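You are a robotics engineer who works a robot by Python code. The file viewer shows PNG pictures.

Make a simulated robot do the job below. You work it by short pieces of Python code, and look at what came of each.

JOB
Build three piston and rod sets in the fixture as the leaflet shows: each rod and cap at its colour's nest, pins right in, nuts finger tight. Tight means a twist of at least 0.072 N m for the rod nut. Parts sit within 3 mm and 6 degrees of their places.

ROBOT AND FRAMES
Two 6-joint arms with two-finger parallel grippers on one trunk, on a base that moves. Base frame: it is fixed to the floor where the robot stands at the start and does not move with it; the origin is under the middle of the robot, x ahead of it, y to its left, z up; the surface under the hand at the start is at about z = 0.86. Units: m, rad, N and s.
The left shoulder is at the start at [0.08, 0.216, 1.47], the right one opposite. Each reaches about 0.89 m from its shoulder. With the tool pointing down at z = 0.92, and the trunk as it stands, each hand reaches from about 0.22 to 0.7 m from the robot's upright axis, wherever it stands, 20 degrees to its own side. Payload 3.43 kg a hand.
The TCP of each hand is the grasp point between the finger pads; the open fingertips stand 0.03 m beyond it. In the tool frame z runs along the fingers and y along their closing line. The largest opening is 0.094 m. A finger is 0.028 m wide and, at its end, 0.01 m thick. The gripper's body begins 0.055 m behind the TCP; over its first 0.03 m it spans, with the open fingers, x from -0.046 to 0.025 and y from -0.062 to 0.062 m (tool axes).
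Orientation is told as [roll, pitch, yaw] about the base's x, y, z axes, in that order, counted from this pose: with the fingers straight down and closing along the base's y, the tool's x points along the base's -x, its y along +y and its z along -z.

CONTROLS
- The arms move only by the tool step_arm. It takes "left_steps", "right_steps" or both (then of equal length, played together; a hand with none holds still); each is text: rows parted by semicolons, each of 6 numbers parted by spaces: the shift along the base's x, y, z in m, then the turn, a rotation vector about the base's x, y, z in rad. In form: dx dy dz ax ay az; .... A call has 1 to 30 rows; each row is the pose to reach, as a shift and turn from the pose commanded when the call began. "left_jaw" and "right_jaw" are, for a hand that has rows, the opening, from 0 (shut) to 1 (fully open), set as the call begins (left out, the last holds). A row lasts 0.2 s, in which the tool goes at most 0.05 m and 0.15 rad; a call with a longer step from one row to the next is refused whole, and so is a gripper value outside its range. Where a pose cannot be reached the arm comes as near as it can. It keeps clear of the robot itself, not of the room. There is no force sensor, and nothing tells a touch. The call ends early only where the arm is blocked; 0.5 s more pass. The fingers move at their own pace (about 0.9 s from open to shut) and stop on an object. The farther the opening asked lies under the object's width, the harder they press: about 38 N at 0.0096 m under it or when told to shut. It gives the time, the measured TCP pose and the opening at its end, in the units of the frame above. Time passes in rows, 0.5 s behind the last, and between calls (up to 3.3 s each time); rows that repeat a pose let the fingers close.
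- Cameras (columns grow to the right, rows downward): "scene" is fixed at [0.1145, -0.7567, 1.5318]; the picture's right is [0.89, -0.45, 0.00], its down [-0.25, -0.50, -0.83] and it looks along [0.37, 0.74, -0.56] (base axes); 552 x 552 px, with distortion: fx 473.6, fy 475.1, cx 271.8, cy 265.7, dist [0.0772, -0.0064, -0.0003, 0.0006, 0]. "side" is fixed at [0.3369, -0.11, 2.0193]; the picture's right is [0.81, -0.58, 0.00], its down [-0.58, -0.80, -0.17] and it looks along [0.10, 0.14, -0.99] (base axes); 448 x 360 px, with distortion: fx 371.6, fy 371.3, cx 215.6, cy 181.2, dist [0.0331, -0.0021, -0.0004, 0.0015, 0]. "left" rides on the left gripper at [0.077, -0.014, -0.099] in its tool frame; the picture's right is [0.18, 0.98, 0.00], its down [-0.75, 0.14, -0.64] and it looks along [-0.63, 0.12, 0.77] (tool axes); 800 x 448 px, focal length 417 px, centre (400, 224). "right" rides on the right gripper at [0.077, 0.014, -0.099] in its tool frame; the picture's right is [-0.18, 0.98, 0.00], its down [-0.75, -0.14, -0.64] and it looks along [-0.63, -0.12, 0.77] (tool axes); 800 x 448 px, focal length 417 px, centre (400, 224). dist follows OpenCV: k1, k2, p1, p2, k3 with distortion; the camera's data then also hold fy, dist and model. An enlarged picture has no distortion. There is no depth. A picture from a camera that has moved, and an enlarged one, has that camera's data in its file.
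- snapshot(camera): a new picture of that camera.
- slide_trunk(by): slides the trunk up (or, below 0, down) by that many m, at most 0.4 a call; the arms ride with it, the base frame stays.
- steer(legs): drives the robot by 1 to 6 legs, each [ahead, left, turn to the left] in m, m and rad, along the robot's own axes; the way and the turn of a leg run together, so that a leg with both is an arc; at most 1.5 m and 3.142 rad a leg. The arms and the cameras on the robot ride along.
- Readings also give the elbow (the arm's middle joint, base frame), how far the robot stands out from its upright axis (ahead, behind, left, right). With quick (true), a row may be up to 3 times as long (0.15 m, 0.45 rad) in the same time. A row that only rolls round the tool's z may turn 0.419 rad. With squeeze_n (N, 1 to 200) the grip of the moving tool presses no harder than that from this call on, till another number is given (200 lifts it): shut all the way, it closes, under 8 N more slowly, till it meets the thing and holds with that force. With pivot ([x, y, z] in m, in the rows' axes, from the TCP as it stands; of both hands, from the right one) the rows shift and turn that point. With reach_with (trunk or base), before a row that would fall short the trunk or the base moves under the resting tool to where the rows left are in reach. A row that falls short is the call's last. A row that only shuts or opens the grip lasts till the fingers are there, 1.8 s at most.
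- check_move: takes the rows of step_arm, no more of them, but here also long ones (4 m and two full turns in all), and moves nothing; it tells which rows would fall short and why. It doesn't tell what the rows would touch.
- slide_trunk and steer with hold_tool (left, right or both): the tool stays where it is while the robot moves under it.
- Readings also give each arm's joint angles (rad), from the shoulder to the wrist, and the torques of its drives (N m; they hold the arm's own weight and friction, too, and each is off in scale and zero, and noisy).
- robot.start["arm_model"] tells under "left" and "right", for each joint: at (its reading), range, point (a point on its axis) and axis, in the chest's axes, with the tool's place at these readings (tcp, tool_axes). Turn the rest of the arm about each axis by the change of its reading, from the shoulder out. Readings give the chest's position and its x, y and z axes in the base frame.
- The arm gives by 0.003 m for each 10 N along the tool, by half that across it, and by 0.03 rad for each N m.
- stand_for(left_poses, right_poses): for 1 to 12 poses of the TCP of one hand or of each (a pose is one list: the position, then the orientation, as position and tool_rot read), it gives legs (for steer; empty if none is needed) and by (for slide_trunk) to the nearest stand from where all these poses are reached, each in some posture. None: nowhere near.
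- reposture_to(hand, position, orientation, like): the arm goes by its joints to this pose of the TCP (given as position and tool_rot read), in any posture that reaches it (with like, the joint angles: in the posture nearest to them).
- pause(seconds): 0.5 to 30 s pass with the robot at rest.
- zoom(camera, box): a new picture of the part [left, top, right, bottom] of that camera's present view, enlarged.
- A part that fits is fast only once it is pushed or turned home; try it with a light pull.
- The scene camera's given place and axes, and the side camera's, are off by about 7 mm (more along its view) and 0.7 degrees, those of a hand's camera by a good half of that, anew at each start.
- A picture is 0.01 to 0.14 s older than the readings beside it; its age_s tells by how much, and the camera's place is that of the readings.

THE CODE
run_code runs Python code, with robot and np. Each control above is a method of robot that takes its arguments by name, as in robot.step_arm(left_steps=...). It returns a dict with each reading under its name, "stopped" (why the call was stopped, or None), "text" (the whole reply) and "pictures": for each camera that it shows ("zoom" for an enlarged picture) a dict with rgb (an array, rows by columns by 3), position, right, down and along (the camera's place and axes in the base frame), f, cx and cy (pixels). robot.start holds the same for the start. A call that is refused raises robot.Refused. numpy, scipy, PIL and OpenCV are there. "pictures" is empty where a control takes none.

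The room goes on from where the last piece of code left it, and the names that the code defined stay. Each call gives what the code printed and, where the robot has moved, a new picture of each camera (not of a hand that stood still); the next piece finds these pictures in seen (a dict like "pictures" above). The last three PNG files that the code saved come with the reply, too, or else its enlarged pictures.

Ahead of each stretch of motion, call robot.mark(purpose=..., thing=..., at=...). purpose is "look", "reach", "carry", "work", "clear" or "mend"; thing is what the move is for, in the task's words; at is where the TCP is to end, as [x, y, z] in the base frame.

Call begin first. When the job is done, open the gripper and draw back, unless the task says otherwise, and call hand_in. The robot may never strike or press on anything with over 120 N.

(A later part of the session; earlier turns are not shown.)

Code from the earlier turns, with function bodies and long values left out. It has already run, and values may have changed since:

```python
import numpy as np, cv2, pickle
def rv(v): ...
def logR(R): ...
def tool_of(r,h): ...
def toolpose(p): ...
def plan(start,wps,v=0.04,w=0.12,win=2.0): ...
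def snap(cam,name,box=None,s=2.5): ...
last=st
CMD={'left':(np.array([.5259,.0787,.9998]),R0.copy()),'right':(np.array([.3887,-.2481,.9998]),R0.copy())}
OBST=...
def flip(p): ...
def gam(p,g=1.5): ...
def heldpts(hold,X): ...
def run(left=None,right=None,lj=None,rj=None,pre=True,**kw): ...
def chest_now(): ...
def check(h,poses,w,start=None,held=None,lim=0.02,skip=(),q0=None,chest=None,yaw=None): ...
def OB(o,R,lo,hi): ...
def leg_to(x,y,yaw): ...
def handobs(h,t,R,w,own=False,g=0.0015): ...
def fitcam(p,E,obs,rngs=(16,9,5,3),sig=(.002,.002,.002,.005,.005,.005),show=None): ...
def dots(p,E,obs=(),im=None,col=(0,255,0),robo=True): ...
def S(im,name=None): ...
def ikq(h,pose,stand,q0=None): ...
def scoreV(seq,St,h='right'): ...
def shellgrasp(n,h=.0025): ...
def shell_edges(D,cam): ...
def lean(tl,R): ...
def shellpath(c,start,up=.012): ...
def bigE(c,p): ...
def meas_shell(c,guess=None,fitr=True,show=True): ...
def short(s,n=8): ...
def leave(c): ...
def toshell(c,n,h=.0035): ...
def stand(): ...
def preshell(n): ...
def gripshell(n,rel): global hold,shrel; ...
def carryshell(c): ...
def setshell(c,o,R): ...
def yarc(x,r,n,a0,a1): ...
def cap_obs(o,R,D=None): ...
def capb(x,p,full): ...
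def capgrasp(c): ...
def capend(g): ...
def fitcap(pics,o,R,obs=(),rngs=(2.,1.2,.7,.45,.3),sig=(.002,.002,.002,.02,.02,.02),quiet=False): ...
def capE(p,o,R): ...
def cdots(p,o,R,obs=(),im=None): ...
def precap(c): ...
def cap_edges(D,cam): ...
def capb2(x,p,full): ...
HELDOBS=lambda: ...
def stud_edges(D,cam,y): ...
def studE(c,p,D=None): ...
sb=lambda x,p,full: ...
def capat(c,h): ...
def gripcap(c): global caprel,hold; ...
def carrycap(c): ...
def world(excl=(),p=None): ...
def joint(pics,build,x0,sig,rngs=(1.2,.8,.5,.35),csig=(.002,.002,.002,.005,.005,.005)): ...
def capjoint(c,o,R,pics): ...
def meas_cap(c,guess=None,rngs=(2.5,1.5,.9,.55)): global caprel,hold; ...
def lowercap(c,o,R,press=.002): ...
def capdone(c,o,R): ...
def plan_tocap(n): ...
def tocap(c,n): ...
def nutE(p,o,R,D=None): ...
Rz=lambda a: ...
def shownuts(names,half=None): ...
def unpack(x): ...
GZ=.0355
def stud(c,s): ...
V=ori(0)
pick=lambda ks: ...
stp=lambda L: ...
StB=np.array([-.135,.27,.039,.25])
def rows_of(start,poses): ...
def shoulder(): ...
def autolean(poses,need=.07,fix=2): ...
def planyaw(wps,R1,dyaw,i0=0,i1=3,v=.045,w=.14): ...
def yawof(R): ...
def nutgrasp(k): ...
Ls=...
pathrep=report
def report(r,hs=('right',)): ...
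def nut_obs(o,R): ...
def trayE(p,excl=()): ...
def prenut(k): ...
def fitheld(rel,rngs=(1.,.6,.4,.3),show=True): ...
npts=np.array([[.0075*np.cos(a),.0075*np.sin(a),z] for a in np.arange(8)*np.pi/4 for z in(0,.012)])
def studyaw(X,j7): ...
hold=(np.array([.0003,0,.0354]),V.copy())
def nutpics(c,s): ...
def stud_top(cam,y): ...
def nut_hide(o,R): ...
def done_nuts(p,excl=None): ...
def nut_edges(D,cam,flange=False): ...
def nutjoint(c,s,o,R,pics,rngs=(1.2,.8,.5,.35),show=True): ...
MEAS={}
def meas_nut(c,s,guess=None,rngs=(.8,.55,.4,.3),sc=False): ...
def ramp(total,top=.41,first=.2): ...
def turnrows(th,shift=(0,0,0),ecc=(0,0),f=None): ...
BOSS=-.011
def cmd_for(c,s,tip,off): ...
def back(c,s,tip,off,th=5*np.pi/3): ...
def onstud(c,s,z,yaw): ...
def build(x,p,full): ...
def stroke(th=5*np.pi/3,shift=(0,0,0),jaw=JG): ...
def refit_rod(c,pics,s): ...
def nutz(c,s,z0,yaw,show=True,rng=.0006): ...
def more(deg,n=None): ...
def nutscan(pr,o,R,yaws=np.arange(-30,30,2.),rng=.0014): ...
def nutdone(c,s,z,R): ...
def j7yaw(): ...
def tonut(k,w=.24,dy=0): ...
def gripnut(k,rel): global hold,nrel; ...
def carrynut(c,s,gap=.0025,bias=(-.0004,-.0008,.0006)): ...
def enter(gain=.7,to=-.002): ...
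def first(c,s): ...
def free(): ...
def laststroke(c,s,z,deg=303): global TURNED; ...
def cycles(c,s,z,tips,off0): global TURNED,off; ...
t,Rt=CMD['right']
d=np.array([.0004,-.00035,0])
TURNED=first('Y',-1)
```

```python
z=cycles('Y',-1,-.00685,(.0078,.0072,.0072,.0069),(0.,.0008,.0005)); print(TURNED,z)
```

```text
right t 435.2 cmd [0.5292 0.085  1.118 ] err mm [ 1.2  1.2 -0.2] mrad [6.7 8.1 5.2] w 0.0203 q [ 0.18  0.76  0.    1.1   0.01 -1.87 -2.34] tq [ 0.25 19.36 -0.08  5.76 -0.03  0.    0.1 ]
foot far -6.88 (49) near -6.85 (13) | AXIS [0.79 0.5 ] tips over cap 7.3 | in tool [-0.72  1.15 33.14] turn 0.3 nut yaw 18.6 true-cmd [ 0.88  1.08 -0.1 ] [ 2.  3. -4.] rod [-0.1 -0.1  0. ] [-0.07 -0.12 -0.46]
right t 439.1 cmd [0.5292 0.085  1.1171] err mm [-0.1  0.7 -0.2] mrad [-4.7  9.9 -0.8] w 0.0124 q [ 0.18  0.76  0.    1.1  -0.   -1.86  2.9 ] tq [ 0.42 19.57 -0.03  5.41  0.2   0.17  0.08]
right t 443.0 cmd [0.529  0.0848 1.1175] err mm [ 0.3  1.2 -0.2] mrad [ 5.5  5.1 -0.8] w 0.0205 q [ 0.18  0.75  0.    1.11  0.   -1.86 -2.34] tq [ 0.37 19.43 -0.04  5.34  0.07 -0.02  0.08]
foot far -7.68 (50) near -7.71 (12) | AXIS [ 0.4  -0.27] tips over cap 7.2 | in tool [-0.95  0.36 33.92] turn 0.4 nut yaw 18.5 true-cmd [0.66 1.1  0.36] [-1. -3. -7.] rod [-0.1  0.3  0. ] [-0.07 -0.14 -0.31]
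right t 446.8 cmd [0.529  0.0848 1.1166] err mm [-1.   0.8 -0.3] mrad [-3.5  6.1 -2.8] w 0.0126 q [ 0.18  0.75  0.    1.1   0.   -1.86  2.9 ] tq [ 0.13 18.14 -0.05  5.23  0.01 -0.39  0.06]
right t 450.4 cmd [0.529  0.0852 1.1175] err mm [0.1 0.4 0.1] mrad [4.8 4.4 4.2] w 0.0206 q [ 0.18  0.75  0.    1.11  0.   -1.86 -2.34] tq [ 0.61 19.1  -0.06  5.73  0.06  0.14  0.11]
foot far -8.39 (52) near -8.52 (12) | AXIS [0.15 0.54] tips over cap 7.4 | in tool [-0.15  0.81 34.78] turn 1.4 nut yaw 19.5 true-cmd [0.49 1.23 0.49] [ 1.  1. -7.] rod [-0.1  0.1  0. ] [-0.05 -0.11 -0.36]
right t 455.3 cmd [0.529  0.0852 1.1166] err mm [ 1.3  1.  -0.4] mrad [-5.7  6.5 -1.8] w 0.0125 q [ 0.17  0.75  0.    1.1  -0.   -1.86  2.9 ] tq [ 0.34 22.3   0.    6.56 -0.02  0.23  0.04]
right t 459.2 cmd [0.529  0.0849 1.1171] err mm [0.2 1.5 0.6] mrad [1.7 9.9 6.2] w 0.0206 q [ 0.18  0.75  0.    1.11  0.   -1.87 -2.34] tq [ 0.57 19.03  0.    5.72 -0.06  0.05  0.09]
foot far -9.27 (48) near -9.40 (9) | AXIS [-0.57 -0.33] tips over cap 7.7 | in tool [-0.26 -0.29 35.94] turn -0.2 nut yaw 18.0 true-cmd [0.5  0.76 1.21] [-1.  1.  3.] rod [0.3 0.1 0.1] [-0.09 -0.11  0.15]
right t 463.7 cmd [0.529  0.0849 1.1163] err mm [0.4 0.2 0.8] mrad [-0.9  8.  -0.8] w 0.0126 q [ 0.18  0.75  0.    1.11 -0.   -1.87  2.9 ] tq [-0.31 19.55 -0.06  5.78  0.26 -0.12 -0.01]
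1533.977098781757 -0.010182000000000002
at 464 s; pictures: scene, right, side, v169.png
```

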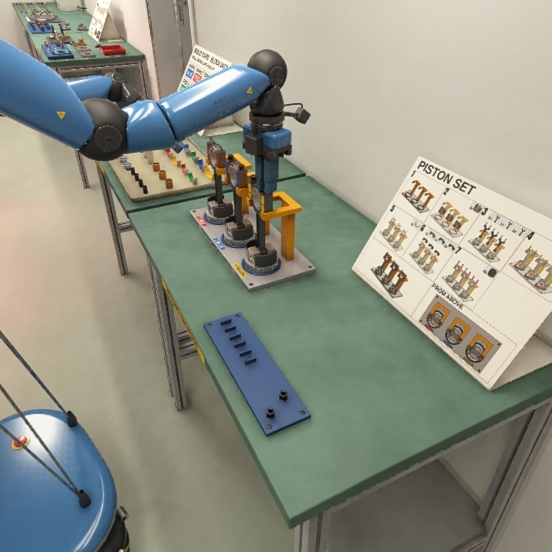

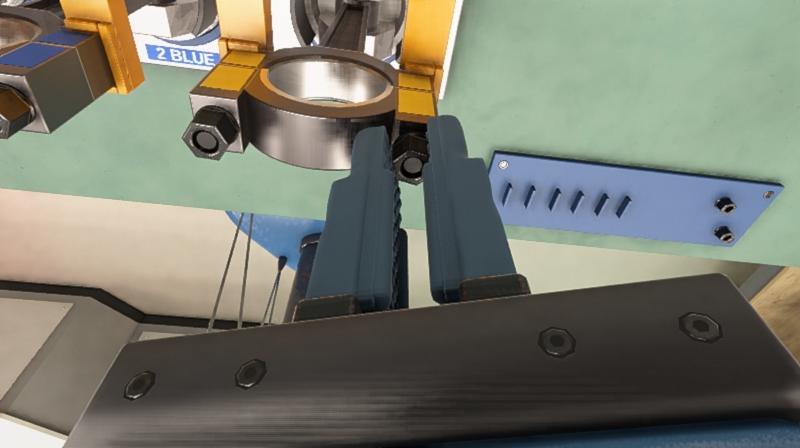

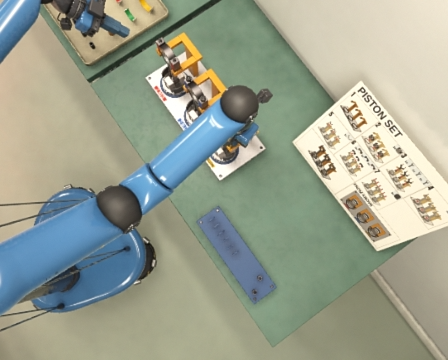

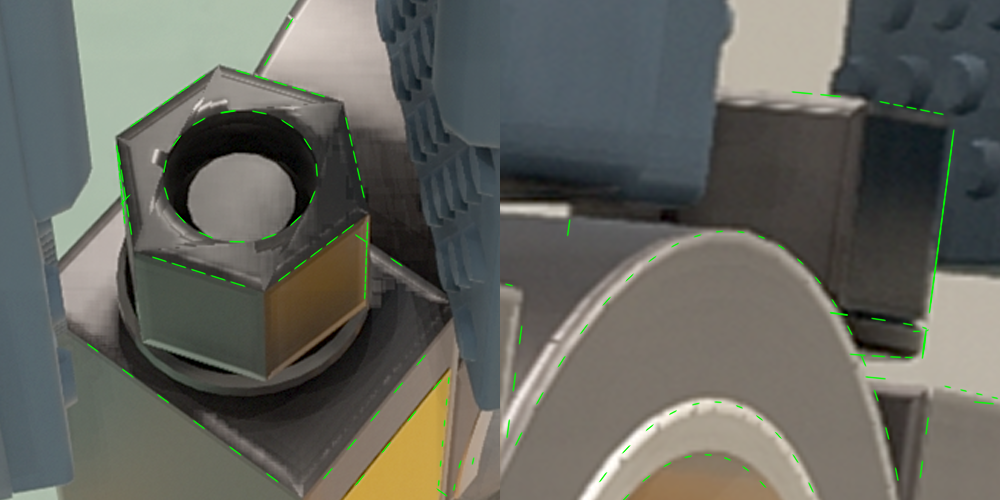

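```python
z,R=laststroke('Y',-1,z,deg=303)
```

```text
right t 468.4 cmd [0.5296 0.085  1.1169] err mm [-0.4 -0.6  1.2] mrad [3.9 7.9 0.2] w 0.0206 q [ 0.18  0.76  0.    1.1   0.   -1.86 -2.34] tq [ 0.32 19.79 -0.04  5.22 -0.02  0.13  0.08]
foot far -10.18 (47) near -10.26 (8) | AXIS [ 0.26 -0.29] tips over cap 7.5 | in tool [-0.87  0.21 36.76] turn 0.5 nut yaw 19.0 true-cmd [0.16 0.39 1.2 ] [ 0.  2. -0.] rod [ 0.  -0.1  0. ] [-0.09 -0.1  -0.33]
right t 472.7 cmd [0.5296 0.085  1.1161] err mm [-0.  -0.7  0.6] mrad [ 2.5  7.9 10.6] w 0.0126 q [ 0.18  0.75  0.    1.1   0.   -1.86  2.94] tq [ 0.89 19.48 -0.05  5.2  -0.04  0.16  0.35]
q7 2.941 tq7 0.35 w 0.0126
foot far -11.05 (0) near -10.65 (22) | AXIS [0.38 0.25] tips over cap 5.6 | in tool [-0.71 -0.   35.27] turn 3.3 nut yaw 20.7 true-cmd [-0.22  0.83  0.17] [-1. -3. 29.] rod [-0.1 -0.3  0. ] [-0.13 -0.2  -0.52]
at 473 s; pictures: scene, side, v170.png
```

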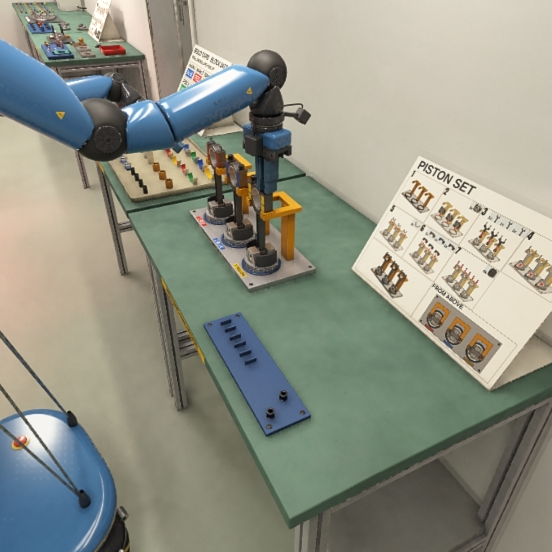

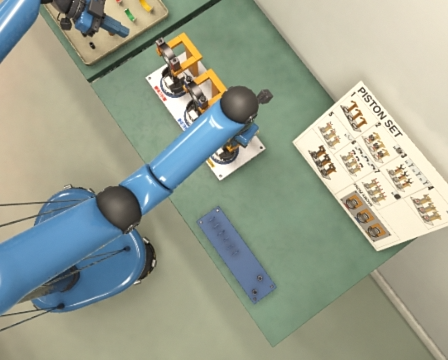

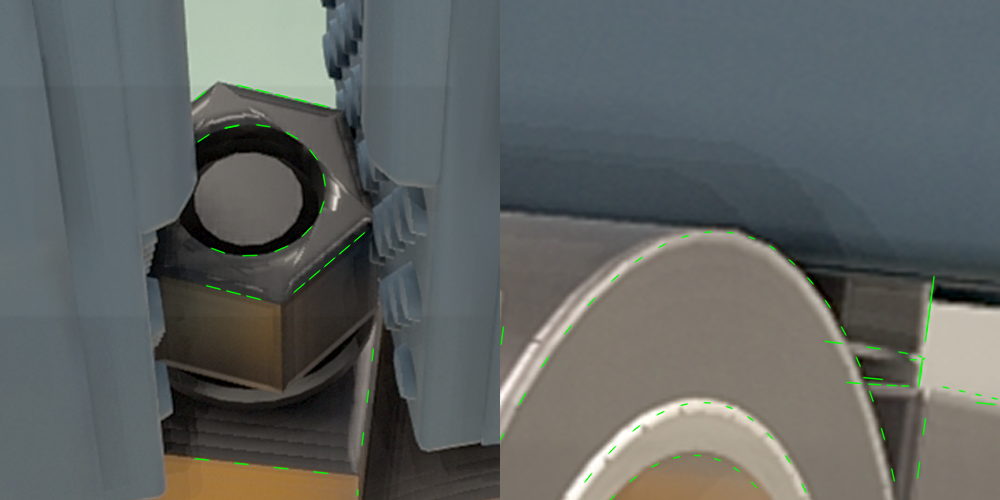

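```python
nutdone('Y',-1,-.0111,R)
pl_,gp=tonut('n6')
robot.mark(purpose='reach',thing='rod nut',at=gp.tolist())
for q in pl_[:8]: print(q[0].round(4),round(yawof(q[1]),2))
```

```text
28 rows; ik err 0.0000 margin 0.05 maxdq 0.18 q [ 0.92  0.57  0.    0.75 -0.01 -1.33 -0.66] | finger-capAY 0.7@1, finger-setY-1 2.9@3, finger-nut6 4.0@27, finger-capY 5.5@1, finger-tray 5.8@28, finger-studRY 7.0@3
[0.13 0.12 0.11 0.08 0.07 0.07 0.08 0.09 0.1  0.12 0.14 0.16 0.18 0.2  0.21 0.23 0.25 0.26 0.29 0.31 0.32 0.3  0.27 0.23 0.19 0.17 0.14 0.14]
max step 0.0265 0.142
every row is in reach
[0.01 0.03 0.06 0.07 0.07 0.06 0.03 0.01 0.   0.   0.   0.   0.   0.   0.   0.   0.   0.   0.   0.   0.   0.   0.   0.   0.   0.   0.  ] 28
[0.5296 0.085  1.1161] -2.88
[0.5296 0.085  1.1194] -2.88
[0.5286 0.0826 1.1275] -2.88
[0.5218 0.0674 1.1332] -2.82
[0.5111 0.0434 1.1299] -2.71
[0.5022 0.0237 1.1205] -2.57
[0.4951 0.0081 1.1083] -2.43
[ 0.488  -0.0076  1.0962] -2.29
at 473 s; pictures: scene, side
```

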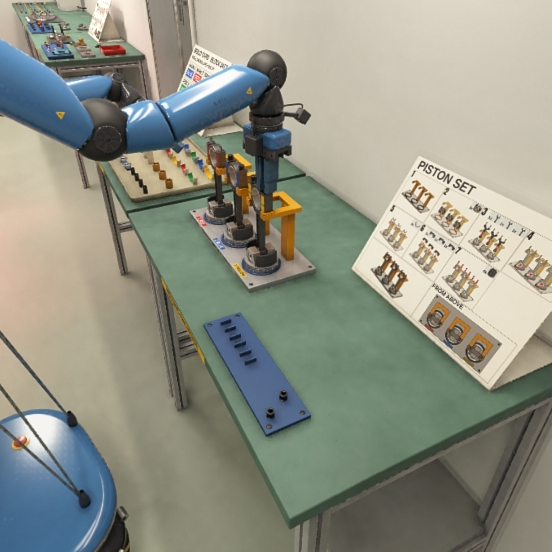

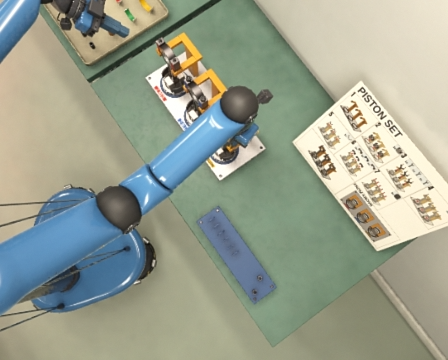

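```python
run(right=pl_,rj=.255); nrel=prenut('n6')
```

```text
right t 479.1 cmd [ 0.3515 -0.2861  0.9029] err mm [-1.3  2.3  1.1] mrad [-4.  -8.   1.2] w 0.0244 q [ 0.92  0.56  0.    0.78 -0.   -1.34 -0.66] tq [ 0.04 16.3  -0.06  5.37 -0.03 -0.02  0.09]
nut moved [-0.02  0.02] in tool [ 0.15 -0.84 35.38] turn [ 0.25 -0.12  0.8 ] true-cmd [ 0.21  1.01 -0.83] [-4.4 -5.9  1.6]
at 479 s; pictures: scene, right, side, v171.png
```

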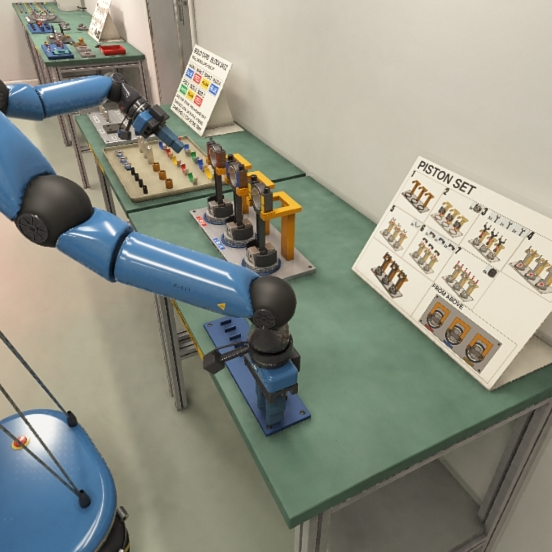

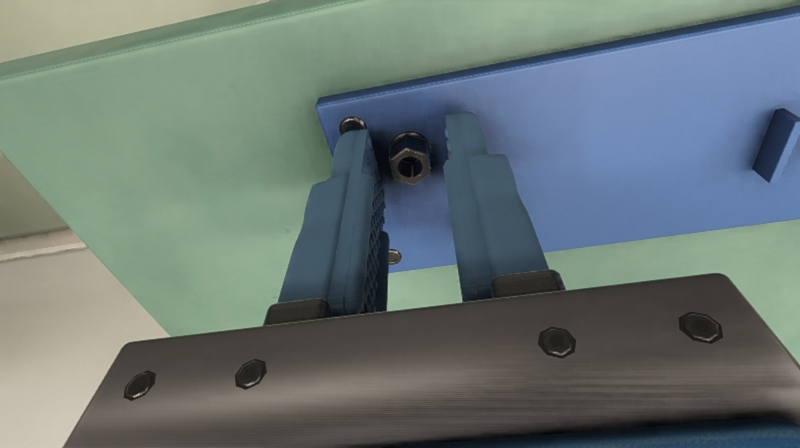

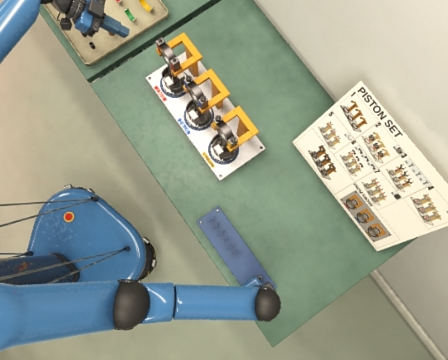

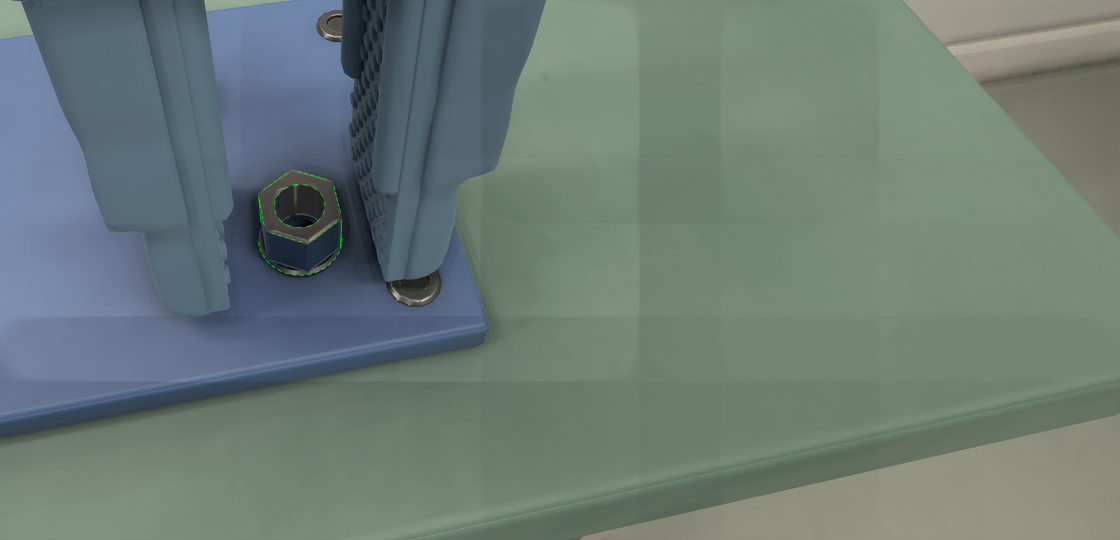

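```python
gripnut('n6',nrel)
t,Rt=CMD['right']
pl_,Ls=planyaw([(t+[0,0,.04],.022),([.385,-.07,.995],.03)],Rz(1.25)@V,1.25-yawof(Rt),i0=1,i1=0,w=.146); pathrep(pl_,.013,held=heldpts(hold,npts),lim=.02); print(Ls.round(2),len(pl_))
print(stand(),leg_to(-.135,.27,.25),scoreV([CMD['left']],StB[None],'left')[0],ikq('left',CMD['left'],StB)[:3])
d=np.r_[StB[:2]-stand()[0,:2],0]
check('right',[(pl_[-1][0]+d*u,pl_[-1][1]) for u in(0,.5,1)],.013,held=heldpts(hold,npts),lim=.08)
```

```text
right t 479.9 cmd [ 0.3515 -0.2861  0.9029] err mm [-1.   2.3  0.9] mrad [-6.  -7.9  1.2] w 0.0124 q [ 0.92  0.56  0.    0.78 -0.   -1.34 -0.66] tq [ 0.36 16.66 -0.07  5.02 -0.01  0.02  0.04]
held nut in tool [-0.43 -0.02 35.38]
Traceback (most recent call last):
  File "code236", line 3, in <module>
    pl_,Ls=planyaw([(t+[0,0,.04],.022),([.385,-.07,.995],.03)],Rz(1.25)@V,1.25-yawof(Rt),i0=1,i1=0,w=.146); pathrep(pl_,.013,held=heldpts(hold,npts),lim=.02); print(Ls.round(2),len(pl_))
           ~~~~~~~^^^^^^^^^^^^^^^^^^^^^^^^^^^^^^^^^^^^^^^^^^^^^^^^^^^^^^^^^^^^^^^^^^^^^^^^^^^^^^^^^^^^^^^^
  File "code184", line 28, in planyaw
    ps=[q[0] for q in plan((t,Rt),[(np.array(a[0],float),Rt,*a[1:]) for a in wps],v=v)]; m=len(ps)-i0-i1
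                      ~~~~^^^^^^^^^^^^^^^^^^^^^^^^^^^^^^^^^^^^^^^^^^^^^^^^^^^^^^^^^^^^
<run_path>.BrokenOff: this piece has run for an hour
at 480 s; pictures: scene, right, side, v172.png
```

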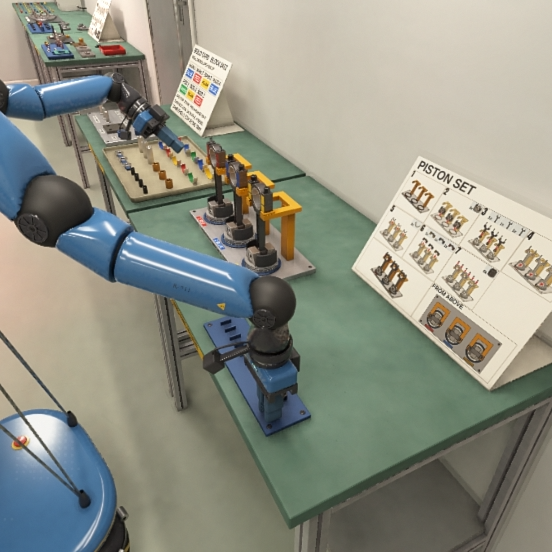

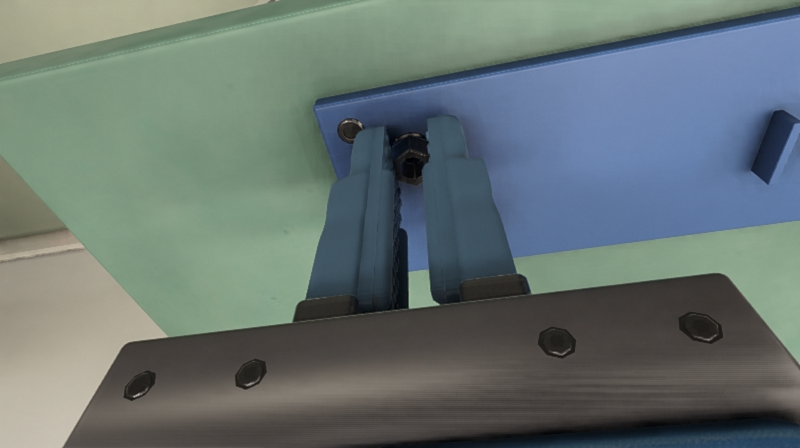

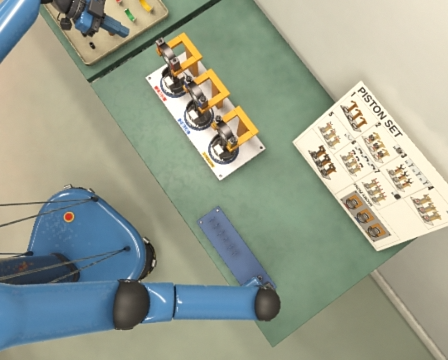

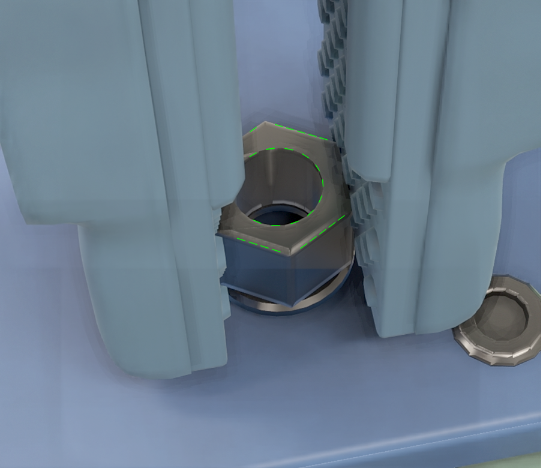

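```python
print(last['time_s'], last['right_width'])
def planyaw(wps,R1,dyaw,i0=0,i1=3,v=.045,w=.14):
    t,Rt=CMD['right']; rest=logR(Rz(-dyaw)@R1@Rt.T); tot=np.hypot(abs(dyaw),np.linalg.norm(rest))
    for it in range(50):
        ps=[q[0] for q in plan((t,Rt),[(np.array(a[0],float),Rt,*a[1:]) for a in wps],v=v)]; m=len(ps)-i0-i1
        wt=np.minimum(1,np.minimum(np.arange(m)+1,m-np.arange(m))/2.5); wt/=wt.sum()
        if tot*wt.max()<=w: break
        v*=.96
    else: raise RuntimeError('no pace found')
    f=np.r_[np.zeros(i0),np.cumsum(wt),np.ones(i1)]
    return autolean([(p_,Rz(dyaw*s)@rv(rest*s)@Rt) for p_,s in zip(ps,f)])
t,Rt=CMD['right']
pl_,Ls=planyaw([(t+[0,0,.04],.022),([.385,-.07,.995],)],Rz(1.25)@V,1.25-yawof(Rt),i0=1,i1=0,w=.146); pathrep(pl_,.013,held=heldpts(hold,npts),lim=.02); print(Ls.round(2),len(pl_))
print(stand(),leg_to(-.135,.27,.25),scoreV([CMD['left']],StB[None],'left')[0],ikq('left',CMD['left'],StB)[:3])
d=np.r_[StB[:2]-stand()[0,:2],0]
check('right',[(pl_[-1][0]+d*u,pl_[-1][1]) for u in(0,.5,1)],.013,held=heldpts(hold,npts),lim=.08)
```

```text
479.9 0.0124
12 rows; ik err 0.0000 margin 0.22 maxdq 0.11 q [ 0.5   0.29  0.    1.5  -0.   -1.78 -1.5 ] | held-tray 2.3@1, finger-tray 7.6@1, held-table 9.6@1, finger-table 14.9@1, finger-nut5 15.7@1
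[0.15 0.19 0.23 0.27 0.31 0.34 0.31 0.28 0.25 0.22 0.21 0.2 ]
max step 0.0279 0.134
every row is in reach
[0. 0. 0. 0. 0. 0. 0. 0. 0. 0. 0. 0.] 12
[[-0.1875  0.2313  0.0374  0.2493]] [0.0604, 0.0245, 0.0007] [0.3689] (array([ 0.0708,  0.3607,  0.    ,  1.3381,  0.7918, -1.3056, -1.1667]), np.float64(2.8774870037593214e-07), np.float64(0.7015082003557429))
3 rows; ik err 0.0000 margin 0.22 maxdq 0.83 q [ 0.4   0.42  0.    1.3  -0.   -1.72 -1.4 ] | held-tray 31.2@1, finger-tray 36.5@1, held-table 38.5@1, finger-nut5 39.3@1, finger-rail2-1 40.0@1, finger-table 43.8@1, held-nut5 44.8@1, held-rail2-1 48.7@1, held-rail2+1 52.9@1, held-rail1-1 56.9@1, finger-rail2+1 58.3@1, finger-rail1-1 58.7@1, finger-rail1+1 65.7@1, held-rail1+1 69.1@1, body-forkRY 79.0@3
at 480 s; pictures: scene, side
```

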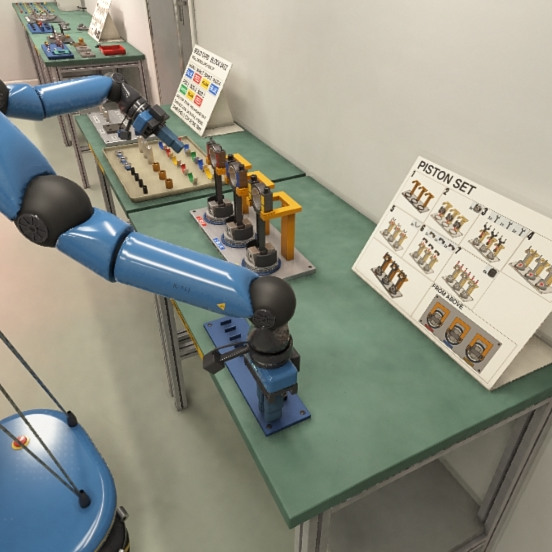

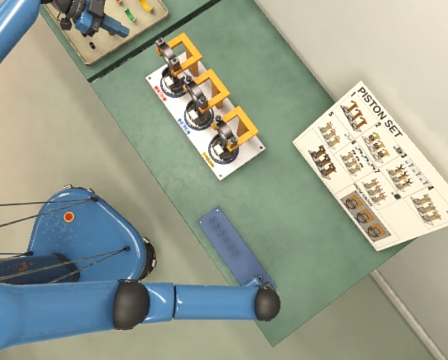

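```python
robot.mark(purpose='carry',thing='rod nut',at=(stud('R',1)+[0,0,GZ-.0057]).tolist())
run(right=pl_)
ch0,y0=chest_now()
r=robot.steer(legs=[leg_to(-.135,.27,.25)],hold_tool='left'); print(r['stopped']); last.clear(); last.update(r)
ch1,y1=chest_now(); print(stand(),last['right_width'],last['trunk travel left (down, up)'])
Q=Rz(y1-y0); t,Rt=CMD['right']; CMD['right']=(ch1+Q@(t-ch0),Q@Rt)
for h in('left','right'): print(h,(1000*(tool_of(last,h)[0]-CMD[h][0])).round(1),(1000*logR(tool_of(last,h)[1]@CMD[h][1].T)).round(1))
pl=snap('left','Lv',[60,60,400,345],5); WE,WO=world(p=pl); dn=done_nuts(pl); fitcam(pl,WE,WO+dn[1],rngs=(25,14,8,5,3,2))
pr=snap('right','Rv',[0,0,800,330],2.5); WE2,WO2=world(p=pr); fitcam(pr,WE2,WO2+dn[1],rngs=(16,10,6,4,3))
S(cv2.resize(dots(flip(gam(pl,1.3)),WE,WO+dn[1]),None,fx=.7,fy=.7)); S(cv2.resize(dots(flip(gam(pr,1.3)),WE2,WO2+dn[1]),None,fx=.7,fy=.7))
```

```text
right t 482.8 cmd [ 0.385 -0.07   0.995] err mm [ 0.9  1.9 -0.9] mrad [ 4.4 -2.5  5. ] w 0.0124 q [ 0.5   0.29  0.    1.5   0.01 -1.78 -1.5 ] tq [ 0.72 12.66 -0.04  5.68  0.08  0.12  0.04]
None
[[-0.1379  0.2699  0.0366  0.2494]] 0.0124 [-0.838, 0.002]
left [-0.2 -2.6  1.4] [-0.3  1.6  0.8]
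right [3.  0.8 0. ] [ 4.4 -2.5  2.9]
fitcam n 1634 med 0.70 true-read [ 0.7  1.6 -0.8 -0.5 -0.3 -0.3] true-cmd [ 0.5 -1.   0.3  0.1  1.   0.1] sd [0.2 0.2 0.1 0.2 0.5 0.3]
fitcam n 22 med 0.49 true-read [ 0.1  0.2  0.  -0.1  0.5 -0.6] true-cmd [ 2.4  0.9  0.5  5.2 -2.7  1.3] sd [0.6 1.  1.1 4.5 3.6 3.8]
at 485 s; pictures: scene, right, side, v173.png, v174.png
```

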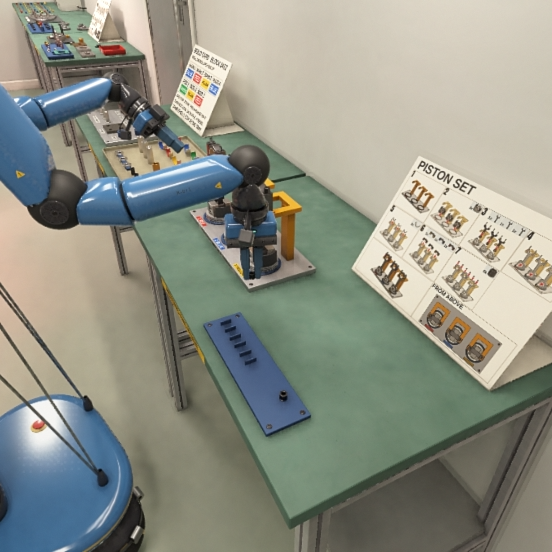

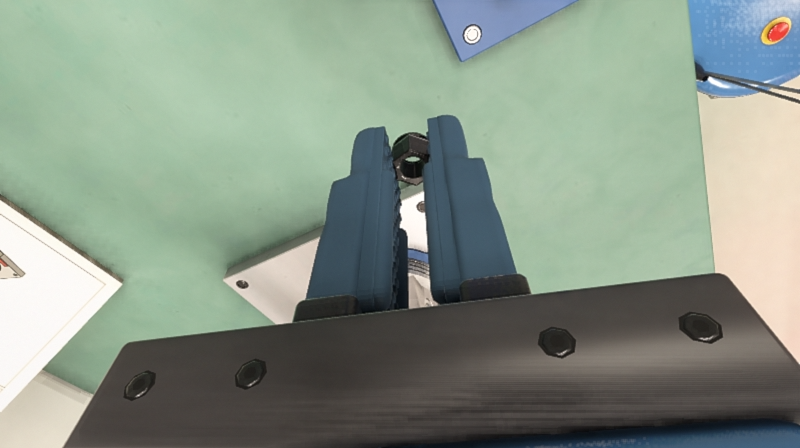

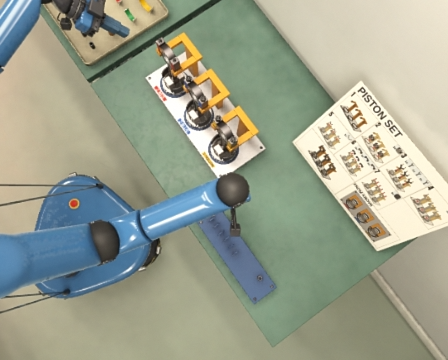

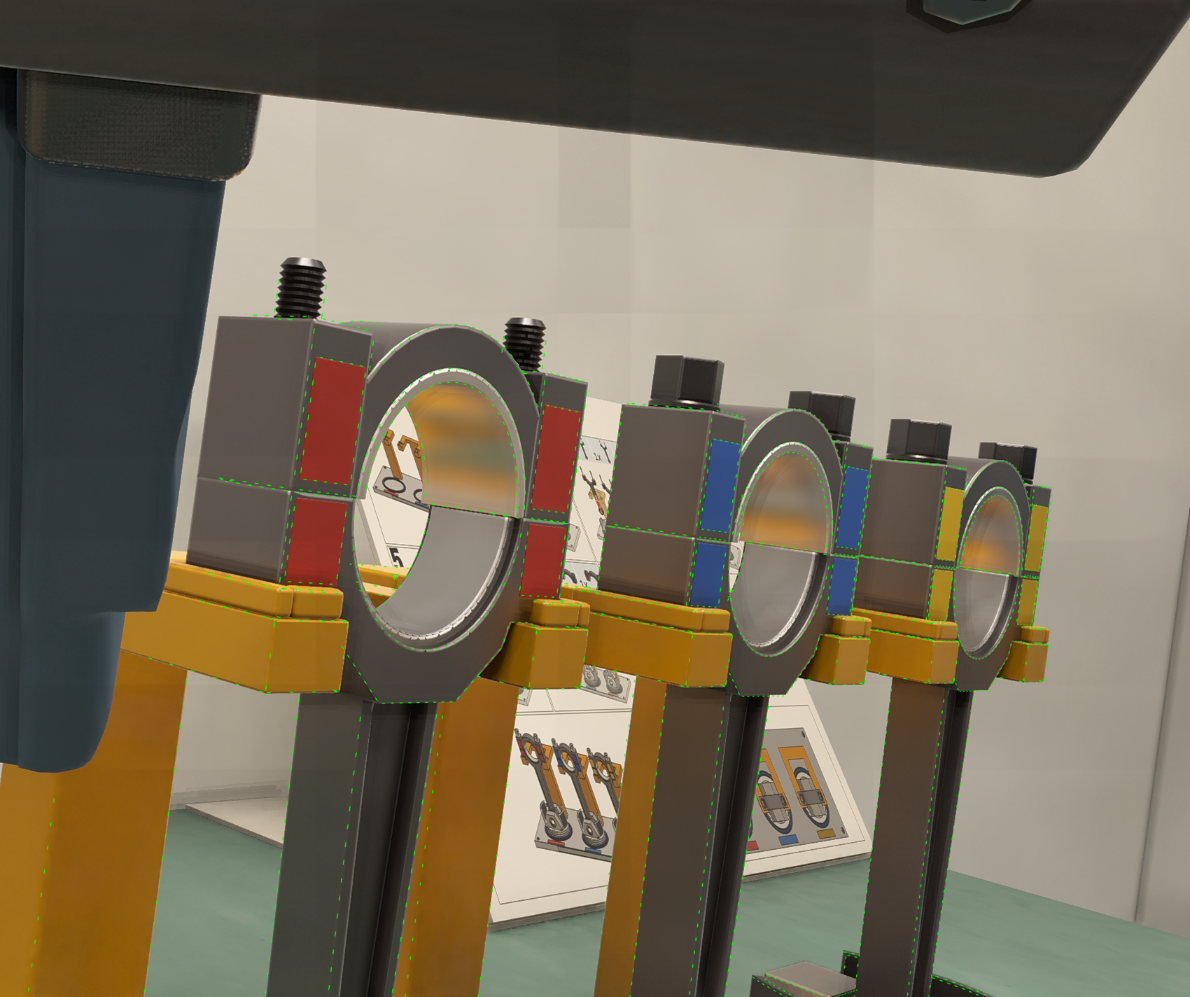

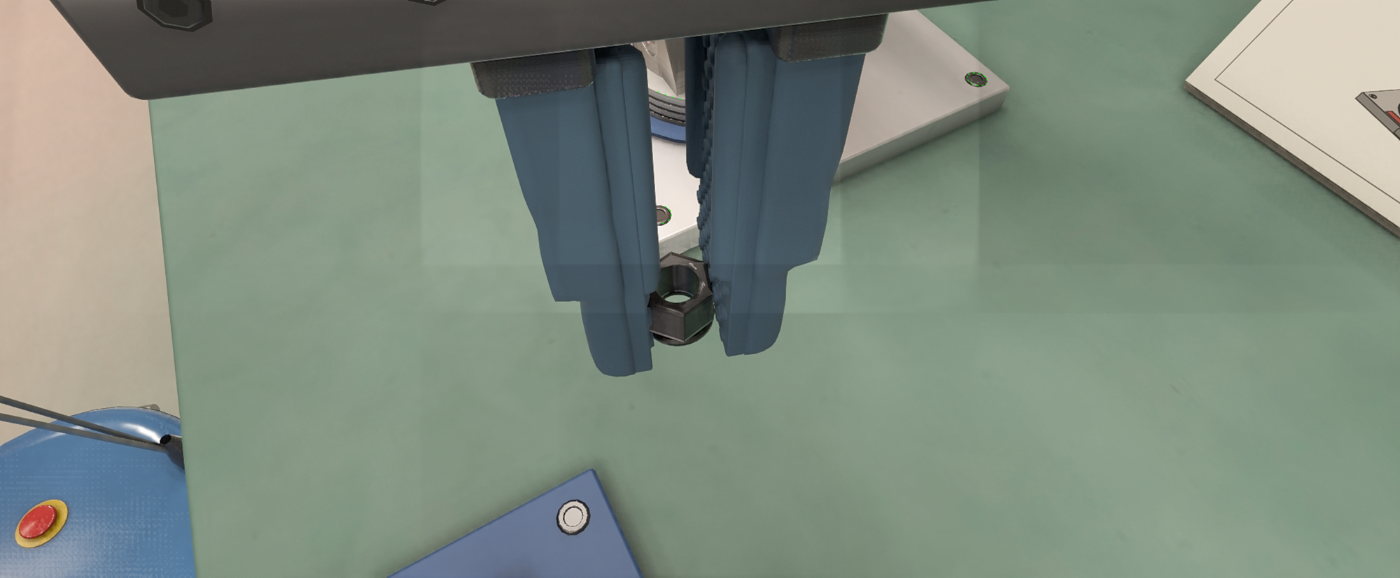

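```python
CMD['right']=(CMD['right'][0]+[.0018,0,.0005],CMD['right'][1]); CMD['left']=toolpose(pl)
for i,ob in enumerate(handobs('left',*CMD['left'],0.,False)): OBST['lefthand%d'%i]=ob
tl,Rl=CMD['left']; OBST['leftwrist']=OB(tl,Rl,[-.06,-.065,-.26],[.11,.065,-.08])
print([(k,OBST[k][0],np.round(OBST[k][2],3)) for k in OBST if k.startswith('left')])
def carry2(c,s,gap=.003,bias=(-.0005,-.0007,0.),lift=False):
    t,Rt=CMD['right']; X=stud(c,s); yw=studyaw(X,-2.93); R1=rv([0,-.002,0])@Rz(yw)@V; hv=X+[0,0,gap]-R1@hold[0]+bias; y=X[1]
    wp=([(t+[0,0,.04],.022)] if lift else [])+[([.452,y-.27,1.035],),(np.r_[.478,y-.075,hv[2]-.012],),(hv+[-.018,-.018,.008],.022),(hv+[-.002,-.002,.006],.012),(hv,.005)]
    pl_,Ls=planyaw(wp,R1,yw-yawof(Rt),i0=int(lift),i1=2,w=.146); pathrep(pl_,.013,held=heldpts(hold,npts),lim=.03); print(Ls.round(2),len(pl_))
    robot.mark(purpose='carry',thing='rod nut',at=(hv-[0,0,gap+.0057]).tolist()); return pl_
pl_=carry2('R',1)
tp=stud('R',1)+[0,0,BOSS+.036]
check('right',[(tp,Rz(-a)@pl_[-1][1]) for a in np.arange(0,5.9,.2)],.021,lim=.09,skip=[k for k in OBST if not k.startswith('left')])
```

```text
[('lefthand0', 'box', array([0.026, 0.058, 0.028])), ('lefthand1', 'box', array([0.016, 0.006, 0.015])), ('lefthand2', 'box', array([0.016, 0.01 , 0.024])), ('lefthand3', 'box', array([0.018, 0.009, 0.007])), ('lefthand4', 'box', array([0.016, 0.006, 0.015])), ('lefthand5', 'box', array([0.016, 0.01 , 0.024])), ('lefthand6', 'box', array([0.018, 0.009, 0.007])), ('lefthand7', 'box', array([0.024, 0.02 , 0.025])), ('lefthand8', 'cyl', np.float64(0.045)), ('lefthand9', 'box', array([0.022, 0.02 , 0.022])), ('lefthand10', 'box', array([0.02 , 0.01 , 0.015])), ('leftwrist', 'box', array([0.085, 0.065, 0.09 ]))]
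20 rows; ik err 0.0000 margin 0.07 maxdq 0.13 q [-0.32  0.95  0.    0.76 -0.   -1.71 -2.93] | body-capAY 3.2@6, held-studLR 4.1@20, body-setY1 4.4@7, body-capY 4.5@6, body-studLY 7.8@7, finger-studLR 9.0@20, body-setY-1 9.5@5, held-capAR 12.6@20, body-studRY 13.3@5, held-capR 14.1@20, finger-capAR 14.7@20, finger-studRR 18.1@15, body-setB-1 18.4@8, body-rodBY7 18.9@3, finger-capR 19.4@20, body-studRB 21.3@8, body-sY11 23.2@4, body-capB 25.3@7, finger-capB 26.0@11, body-sY10 27.4@4, body-forkRY 27.6@3, finger-rodBB1 28.1@11, finger-capAB 28.2@10, body-rodBY12 28.4@4, body-capAB 28.6@8, held-studRR 29.7@15
[0.19 0.18 0.15 0.13 0.11 0.1  0.1  0.09 0.08 0.08 0.07 0.07 0.08 0.09 0.12 0.15 0.19 0.16 0.14 0.14]
max step 0.0349 0.14
every row is in reach
[0.   0.   0.   0.   0.   0.01 0.03 0.05 0.07 0.08 0.08 0.08 0.07 0.05 0.02 0.   0.   0.   0.   0.  ] 20
30 rows; ik err 0.0000 margin 0.07 maxdq 1.43 q [-0.32  0.96  0.    0.72 -0.   -1.67  2.87] | body-leftwrist 79.5@2, cam-leftwrist 80.0@22, body-lefthand7 82.7@3, finger-lefthand4 83.7@19, finger-lefthand1 86.3@19
at 485 s; pictures: scene, side
```

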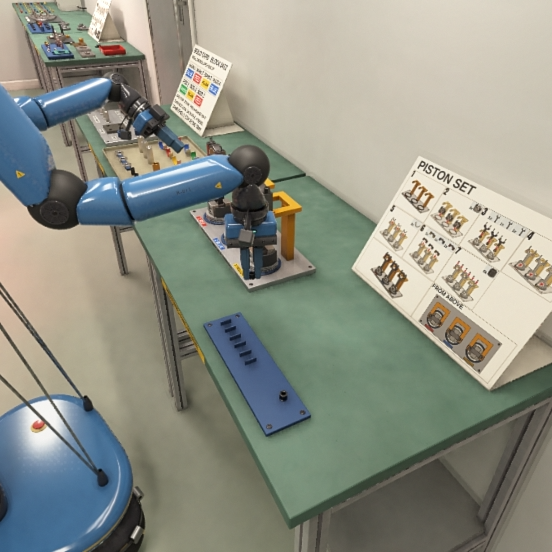

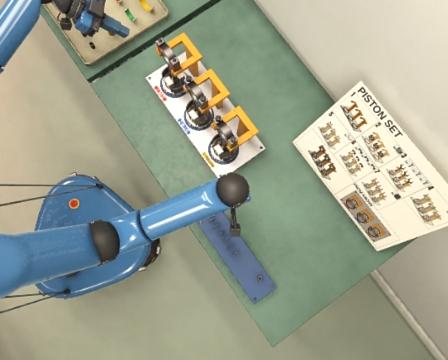

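```python
def carry2(c,s,gap=.003,bias=(-.0005,-.0007,0.),lift=False):
    t,Rt=CMD['right']; X=stud(c,s); yw=studyaw(X,-2.93); R1=rv([0,-.002,0])@Rz(yw)@V; hv=X+[0,0,gap]-R1@hold[0]+bias; y=X[1]
    wp=([(t+[0,0,.04],.022)] if lift else [])+[([.437,.045,1.066],),(np.r_[.468,y-.085,hv[2]-.018],),(hv+[-.018,-.018,.008],.022),(hv+[-.002,-.002,.006],.012),(hv,.005)]
    pl_,Ls=planyaw(wp,R1,yw-yawof(Rt),i0=int(lift),i1=2,w=.142); pathrep(pl_,.013,held=heldpts(hold,npts),lim=.03); print(Ls.round(2),len(pl_))
    robot.mark(purpose='carry',thing='rod nut',at=(hv-[0,0,gap+.0057]).tolist()); return pl_
pl_=carry2('R',1)
```

```text
20 rows; ik err 0.0000 margin 0.07 maxdq 0.14 q [-0.32  0.95  0.    0.76 -0.   -1.71 -2.93] | held-studLR 4.1@20, finger-studLR 9.0@20, held-capAR 12.6@20, held-capR 14.1@20, finger-capAR 14.7@20, finger-studRR 18.9@15, finger-capR 19.4@20
[0.19 0.16 0.12 0.09 0.08 0.08 0.07 0.07 0.07 0.08 0.08 0.09 0.09 0.1  0.12 0.16 0.18 0.16 0.14 0.14]
max step 0.0374 0.144
every row is in reach
[0.02 0.05 0.09 0.13 0.15 0.15 0.16 0.16 0.16 0.15 0.14 0.12 0.09 0.05 0.02 0.   0.   0.   0.   0.  ] 20
at 485 s; pictures: scene, side
```

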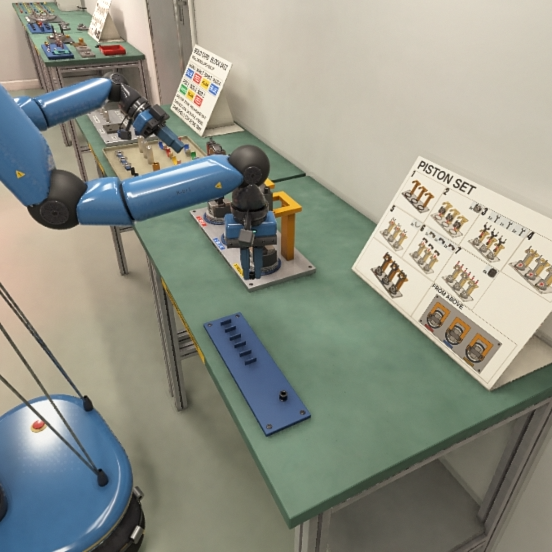

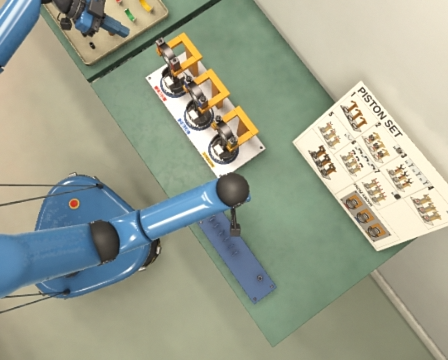

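```python
run(right=pl_)
o,R=meas_nut('R',1,rngs=(1.,.7,.5,.35,.3))
```

```text
right t 489.1 cmd [0.5297 0.4231 1.1302] err mm [0.5 1.8 0.6] mrad [-1.2  8.  -0.3] w 0.0124 q [-0.32  0.96  0.    0.75  0.   -1.71 -2.92] tq [ 0.39 21.03 -0.07  5.76 -0.02 -0.05  0.11]
NUT foot-tip [-0.49  1.65  3.06] | AXIS-tip [-0.23  1.75  2.89] tilt [0.22 0.07] | in tool [-0.28  0.01 35.34] turn -0.4
   rod [ 0.3 -0.2  0.1] [-0.   -0.05 -0.1 ] true-cmd [ 0.38  2.49 -0.23] [-1.3  4.9 -2.3]
at 489 s; pictures: scene, right, side, v175.png
```

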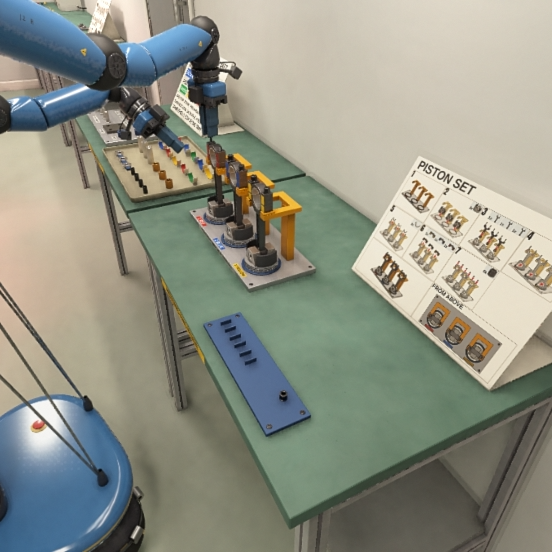

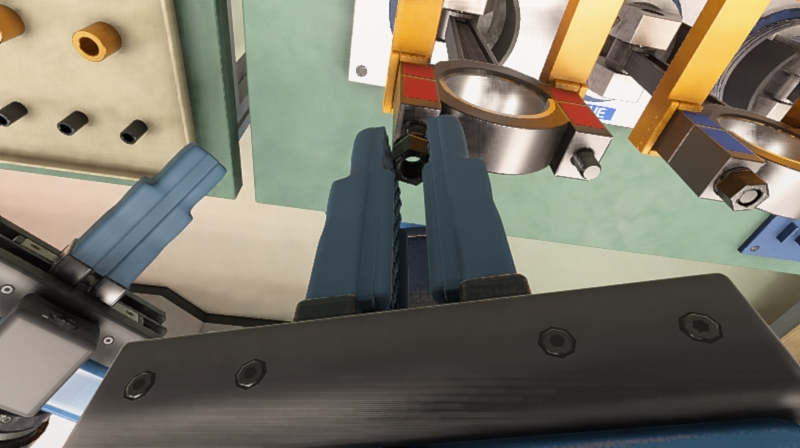

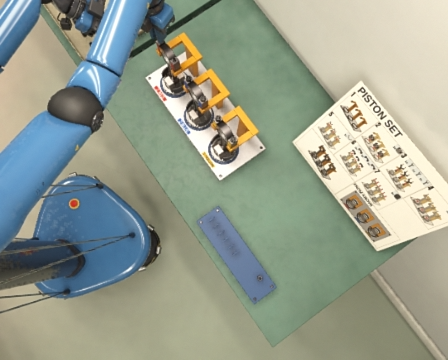

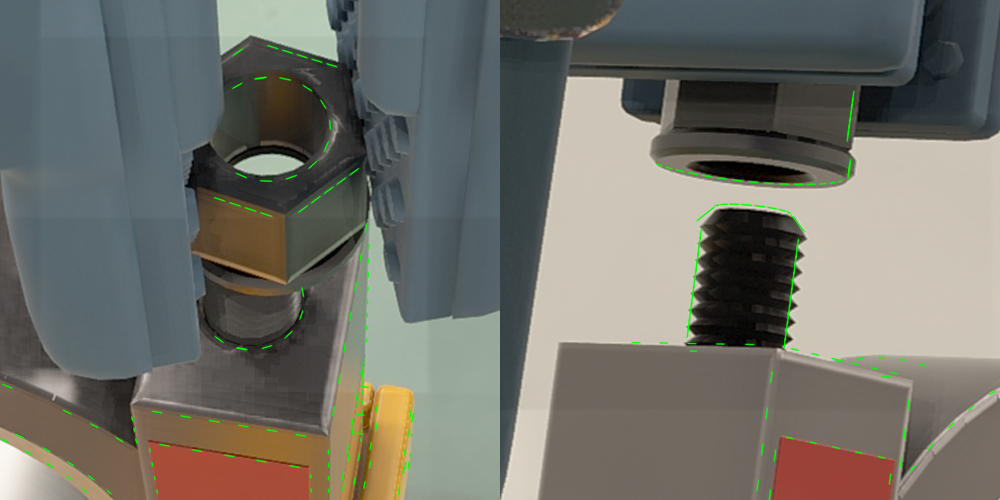

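```python
enter(gain=.78,to=-.0025); o,R=meas_nut('R',1)
```

```text
right t 490.2 cmd [0.53   0.4218 1.1247] err mm [ 0.7  1.2 -0.5] mrad [-1.2 11.1 -5.3] w 0.0124 q [-0.32  0.96  0.    0.73  0.   -1.7  -2.93] tq [ 1.03 21.74 -0.04  5.79 -0.21  0.23  0.06]
NUT foot-tip [-0.14 -0.27 -2.74] | AXIS-tip [ 0.55 -0.38 -2.51] tilt [0.24 0.02] | in tool [-0.61 -0.34 35.73] turn -8.6
   rod [ 0.4 -0.2  0.1] [ 0.   -0.02 -0.14] true-cmd [ 0.87  1.61 -0.  ] [-0.3  5.8 -2.5]
at 490 s; pictures: scene, right, side, v176.png
```

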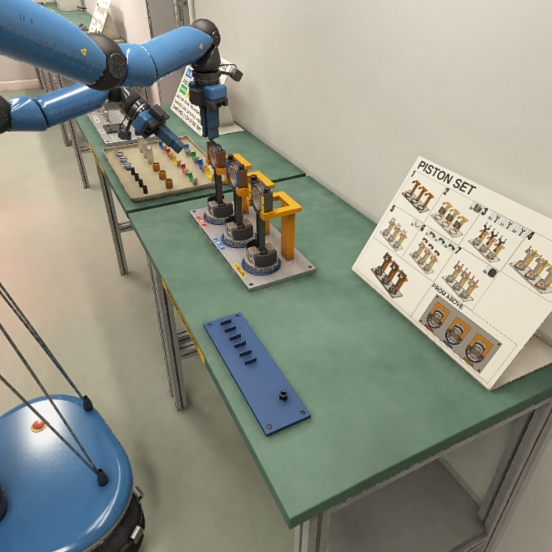

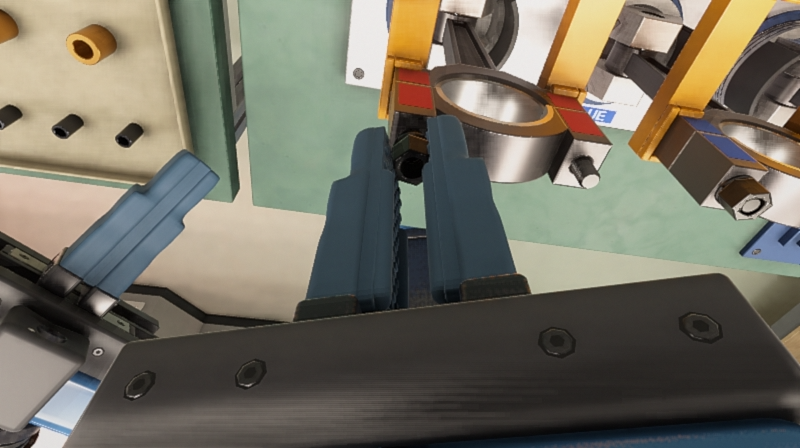

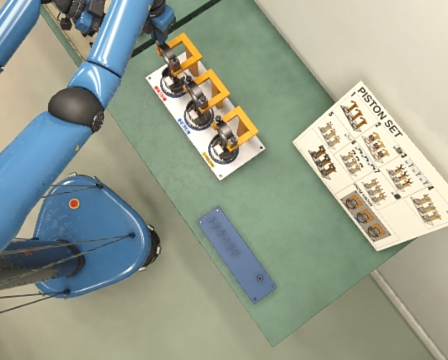

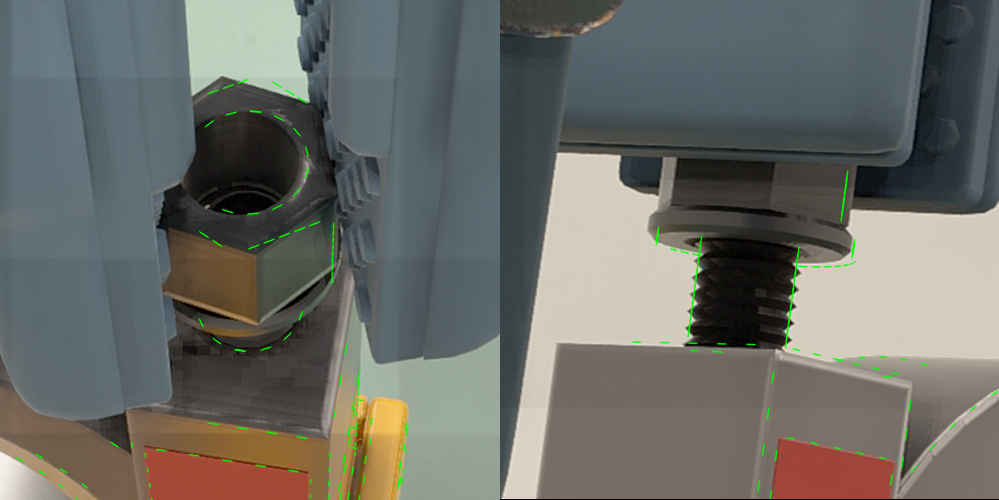

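```python
MEAS['foot']=np.array([.0001,-.0002,-.0025]); MEAS['rel']=np.array([-.0003,0,.0354]); J7=2.9
TURNED=first('R',1); z,R=nutz('R',1,-.0068,yawof(CMD['right'][1]),rng=.0012); print(TURNED)
```

```text
right t 494.3 cmd [0.5299 0.422  1.1194] err mm [-0.4  1.8  0.4] mrad [-4.3  4.7 -0.5] w 0.0124 q [-0.32  0.96  0.    0.72  0.   -1.68  2.9 ] tq [ 0.53 19.62 -0.06  5.06 -0.17  0.29  0.07]
foot far -7.10 (59) near -7.02 (7) | AXIS [-0.08  0.11] tips over cap 9.4 | in tool [-0.56  0.1  35.54] turn 3.2 nut yaw 50.6 true-cmd [0.11 1.87 0.75] [ 0.  1. 14.] rod [ 0.3 -0.2  0.2] [-0.08 -0.02 -0.12]
333.97709878175687
at 494 s; pictures: scene, right, side, v177.png
```

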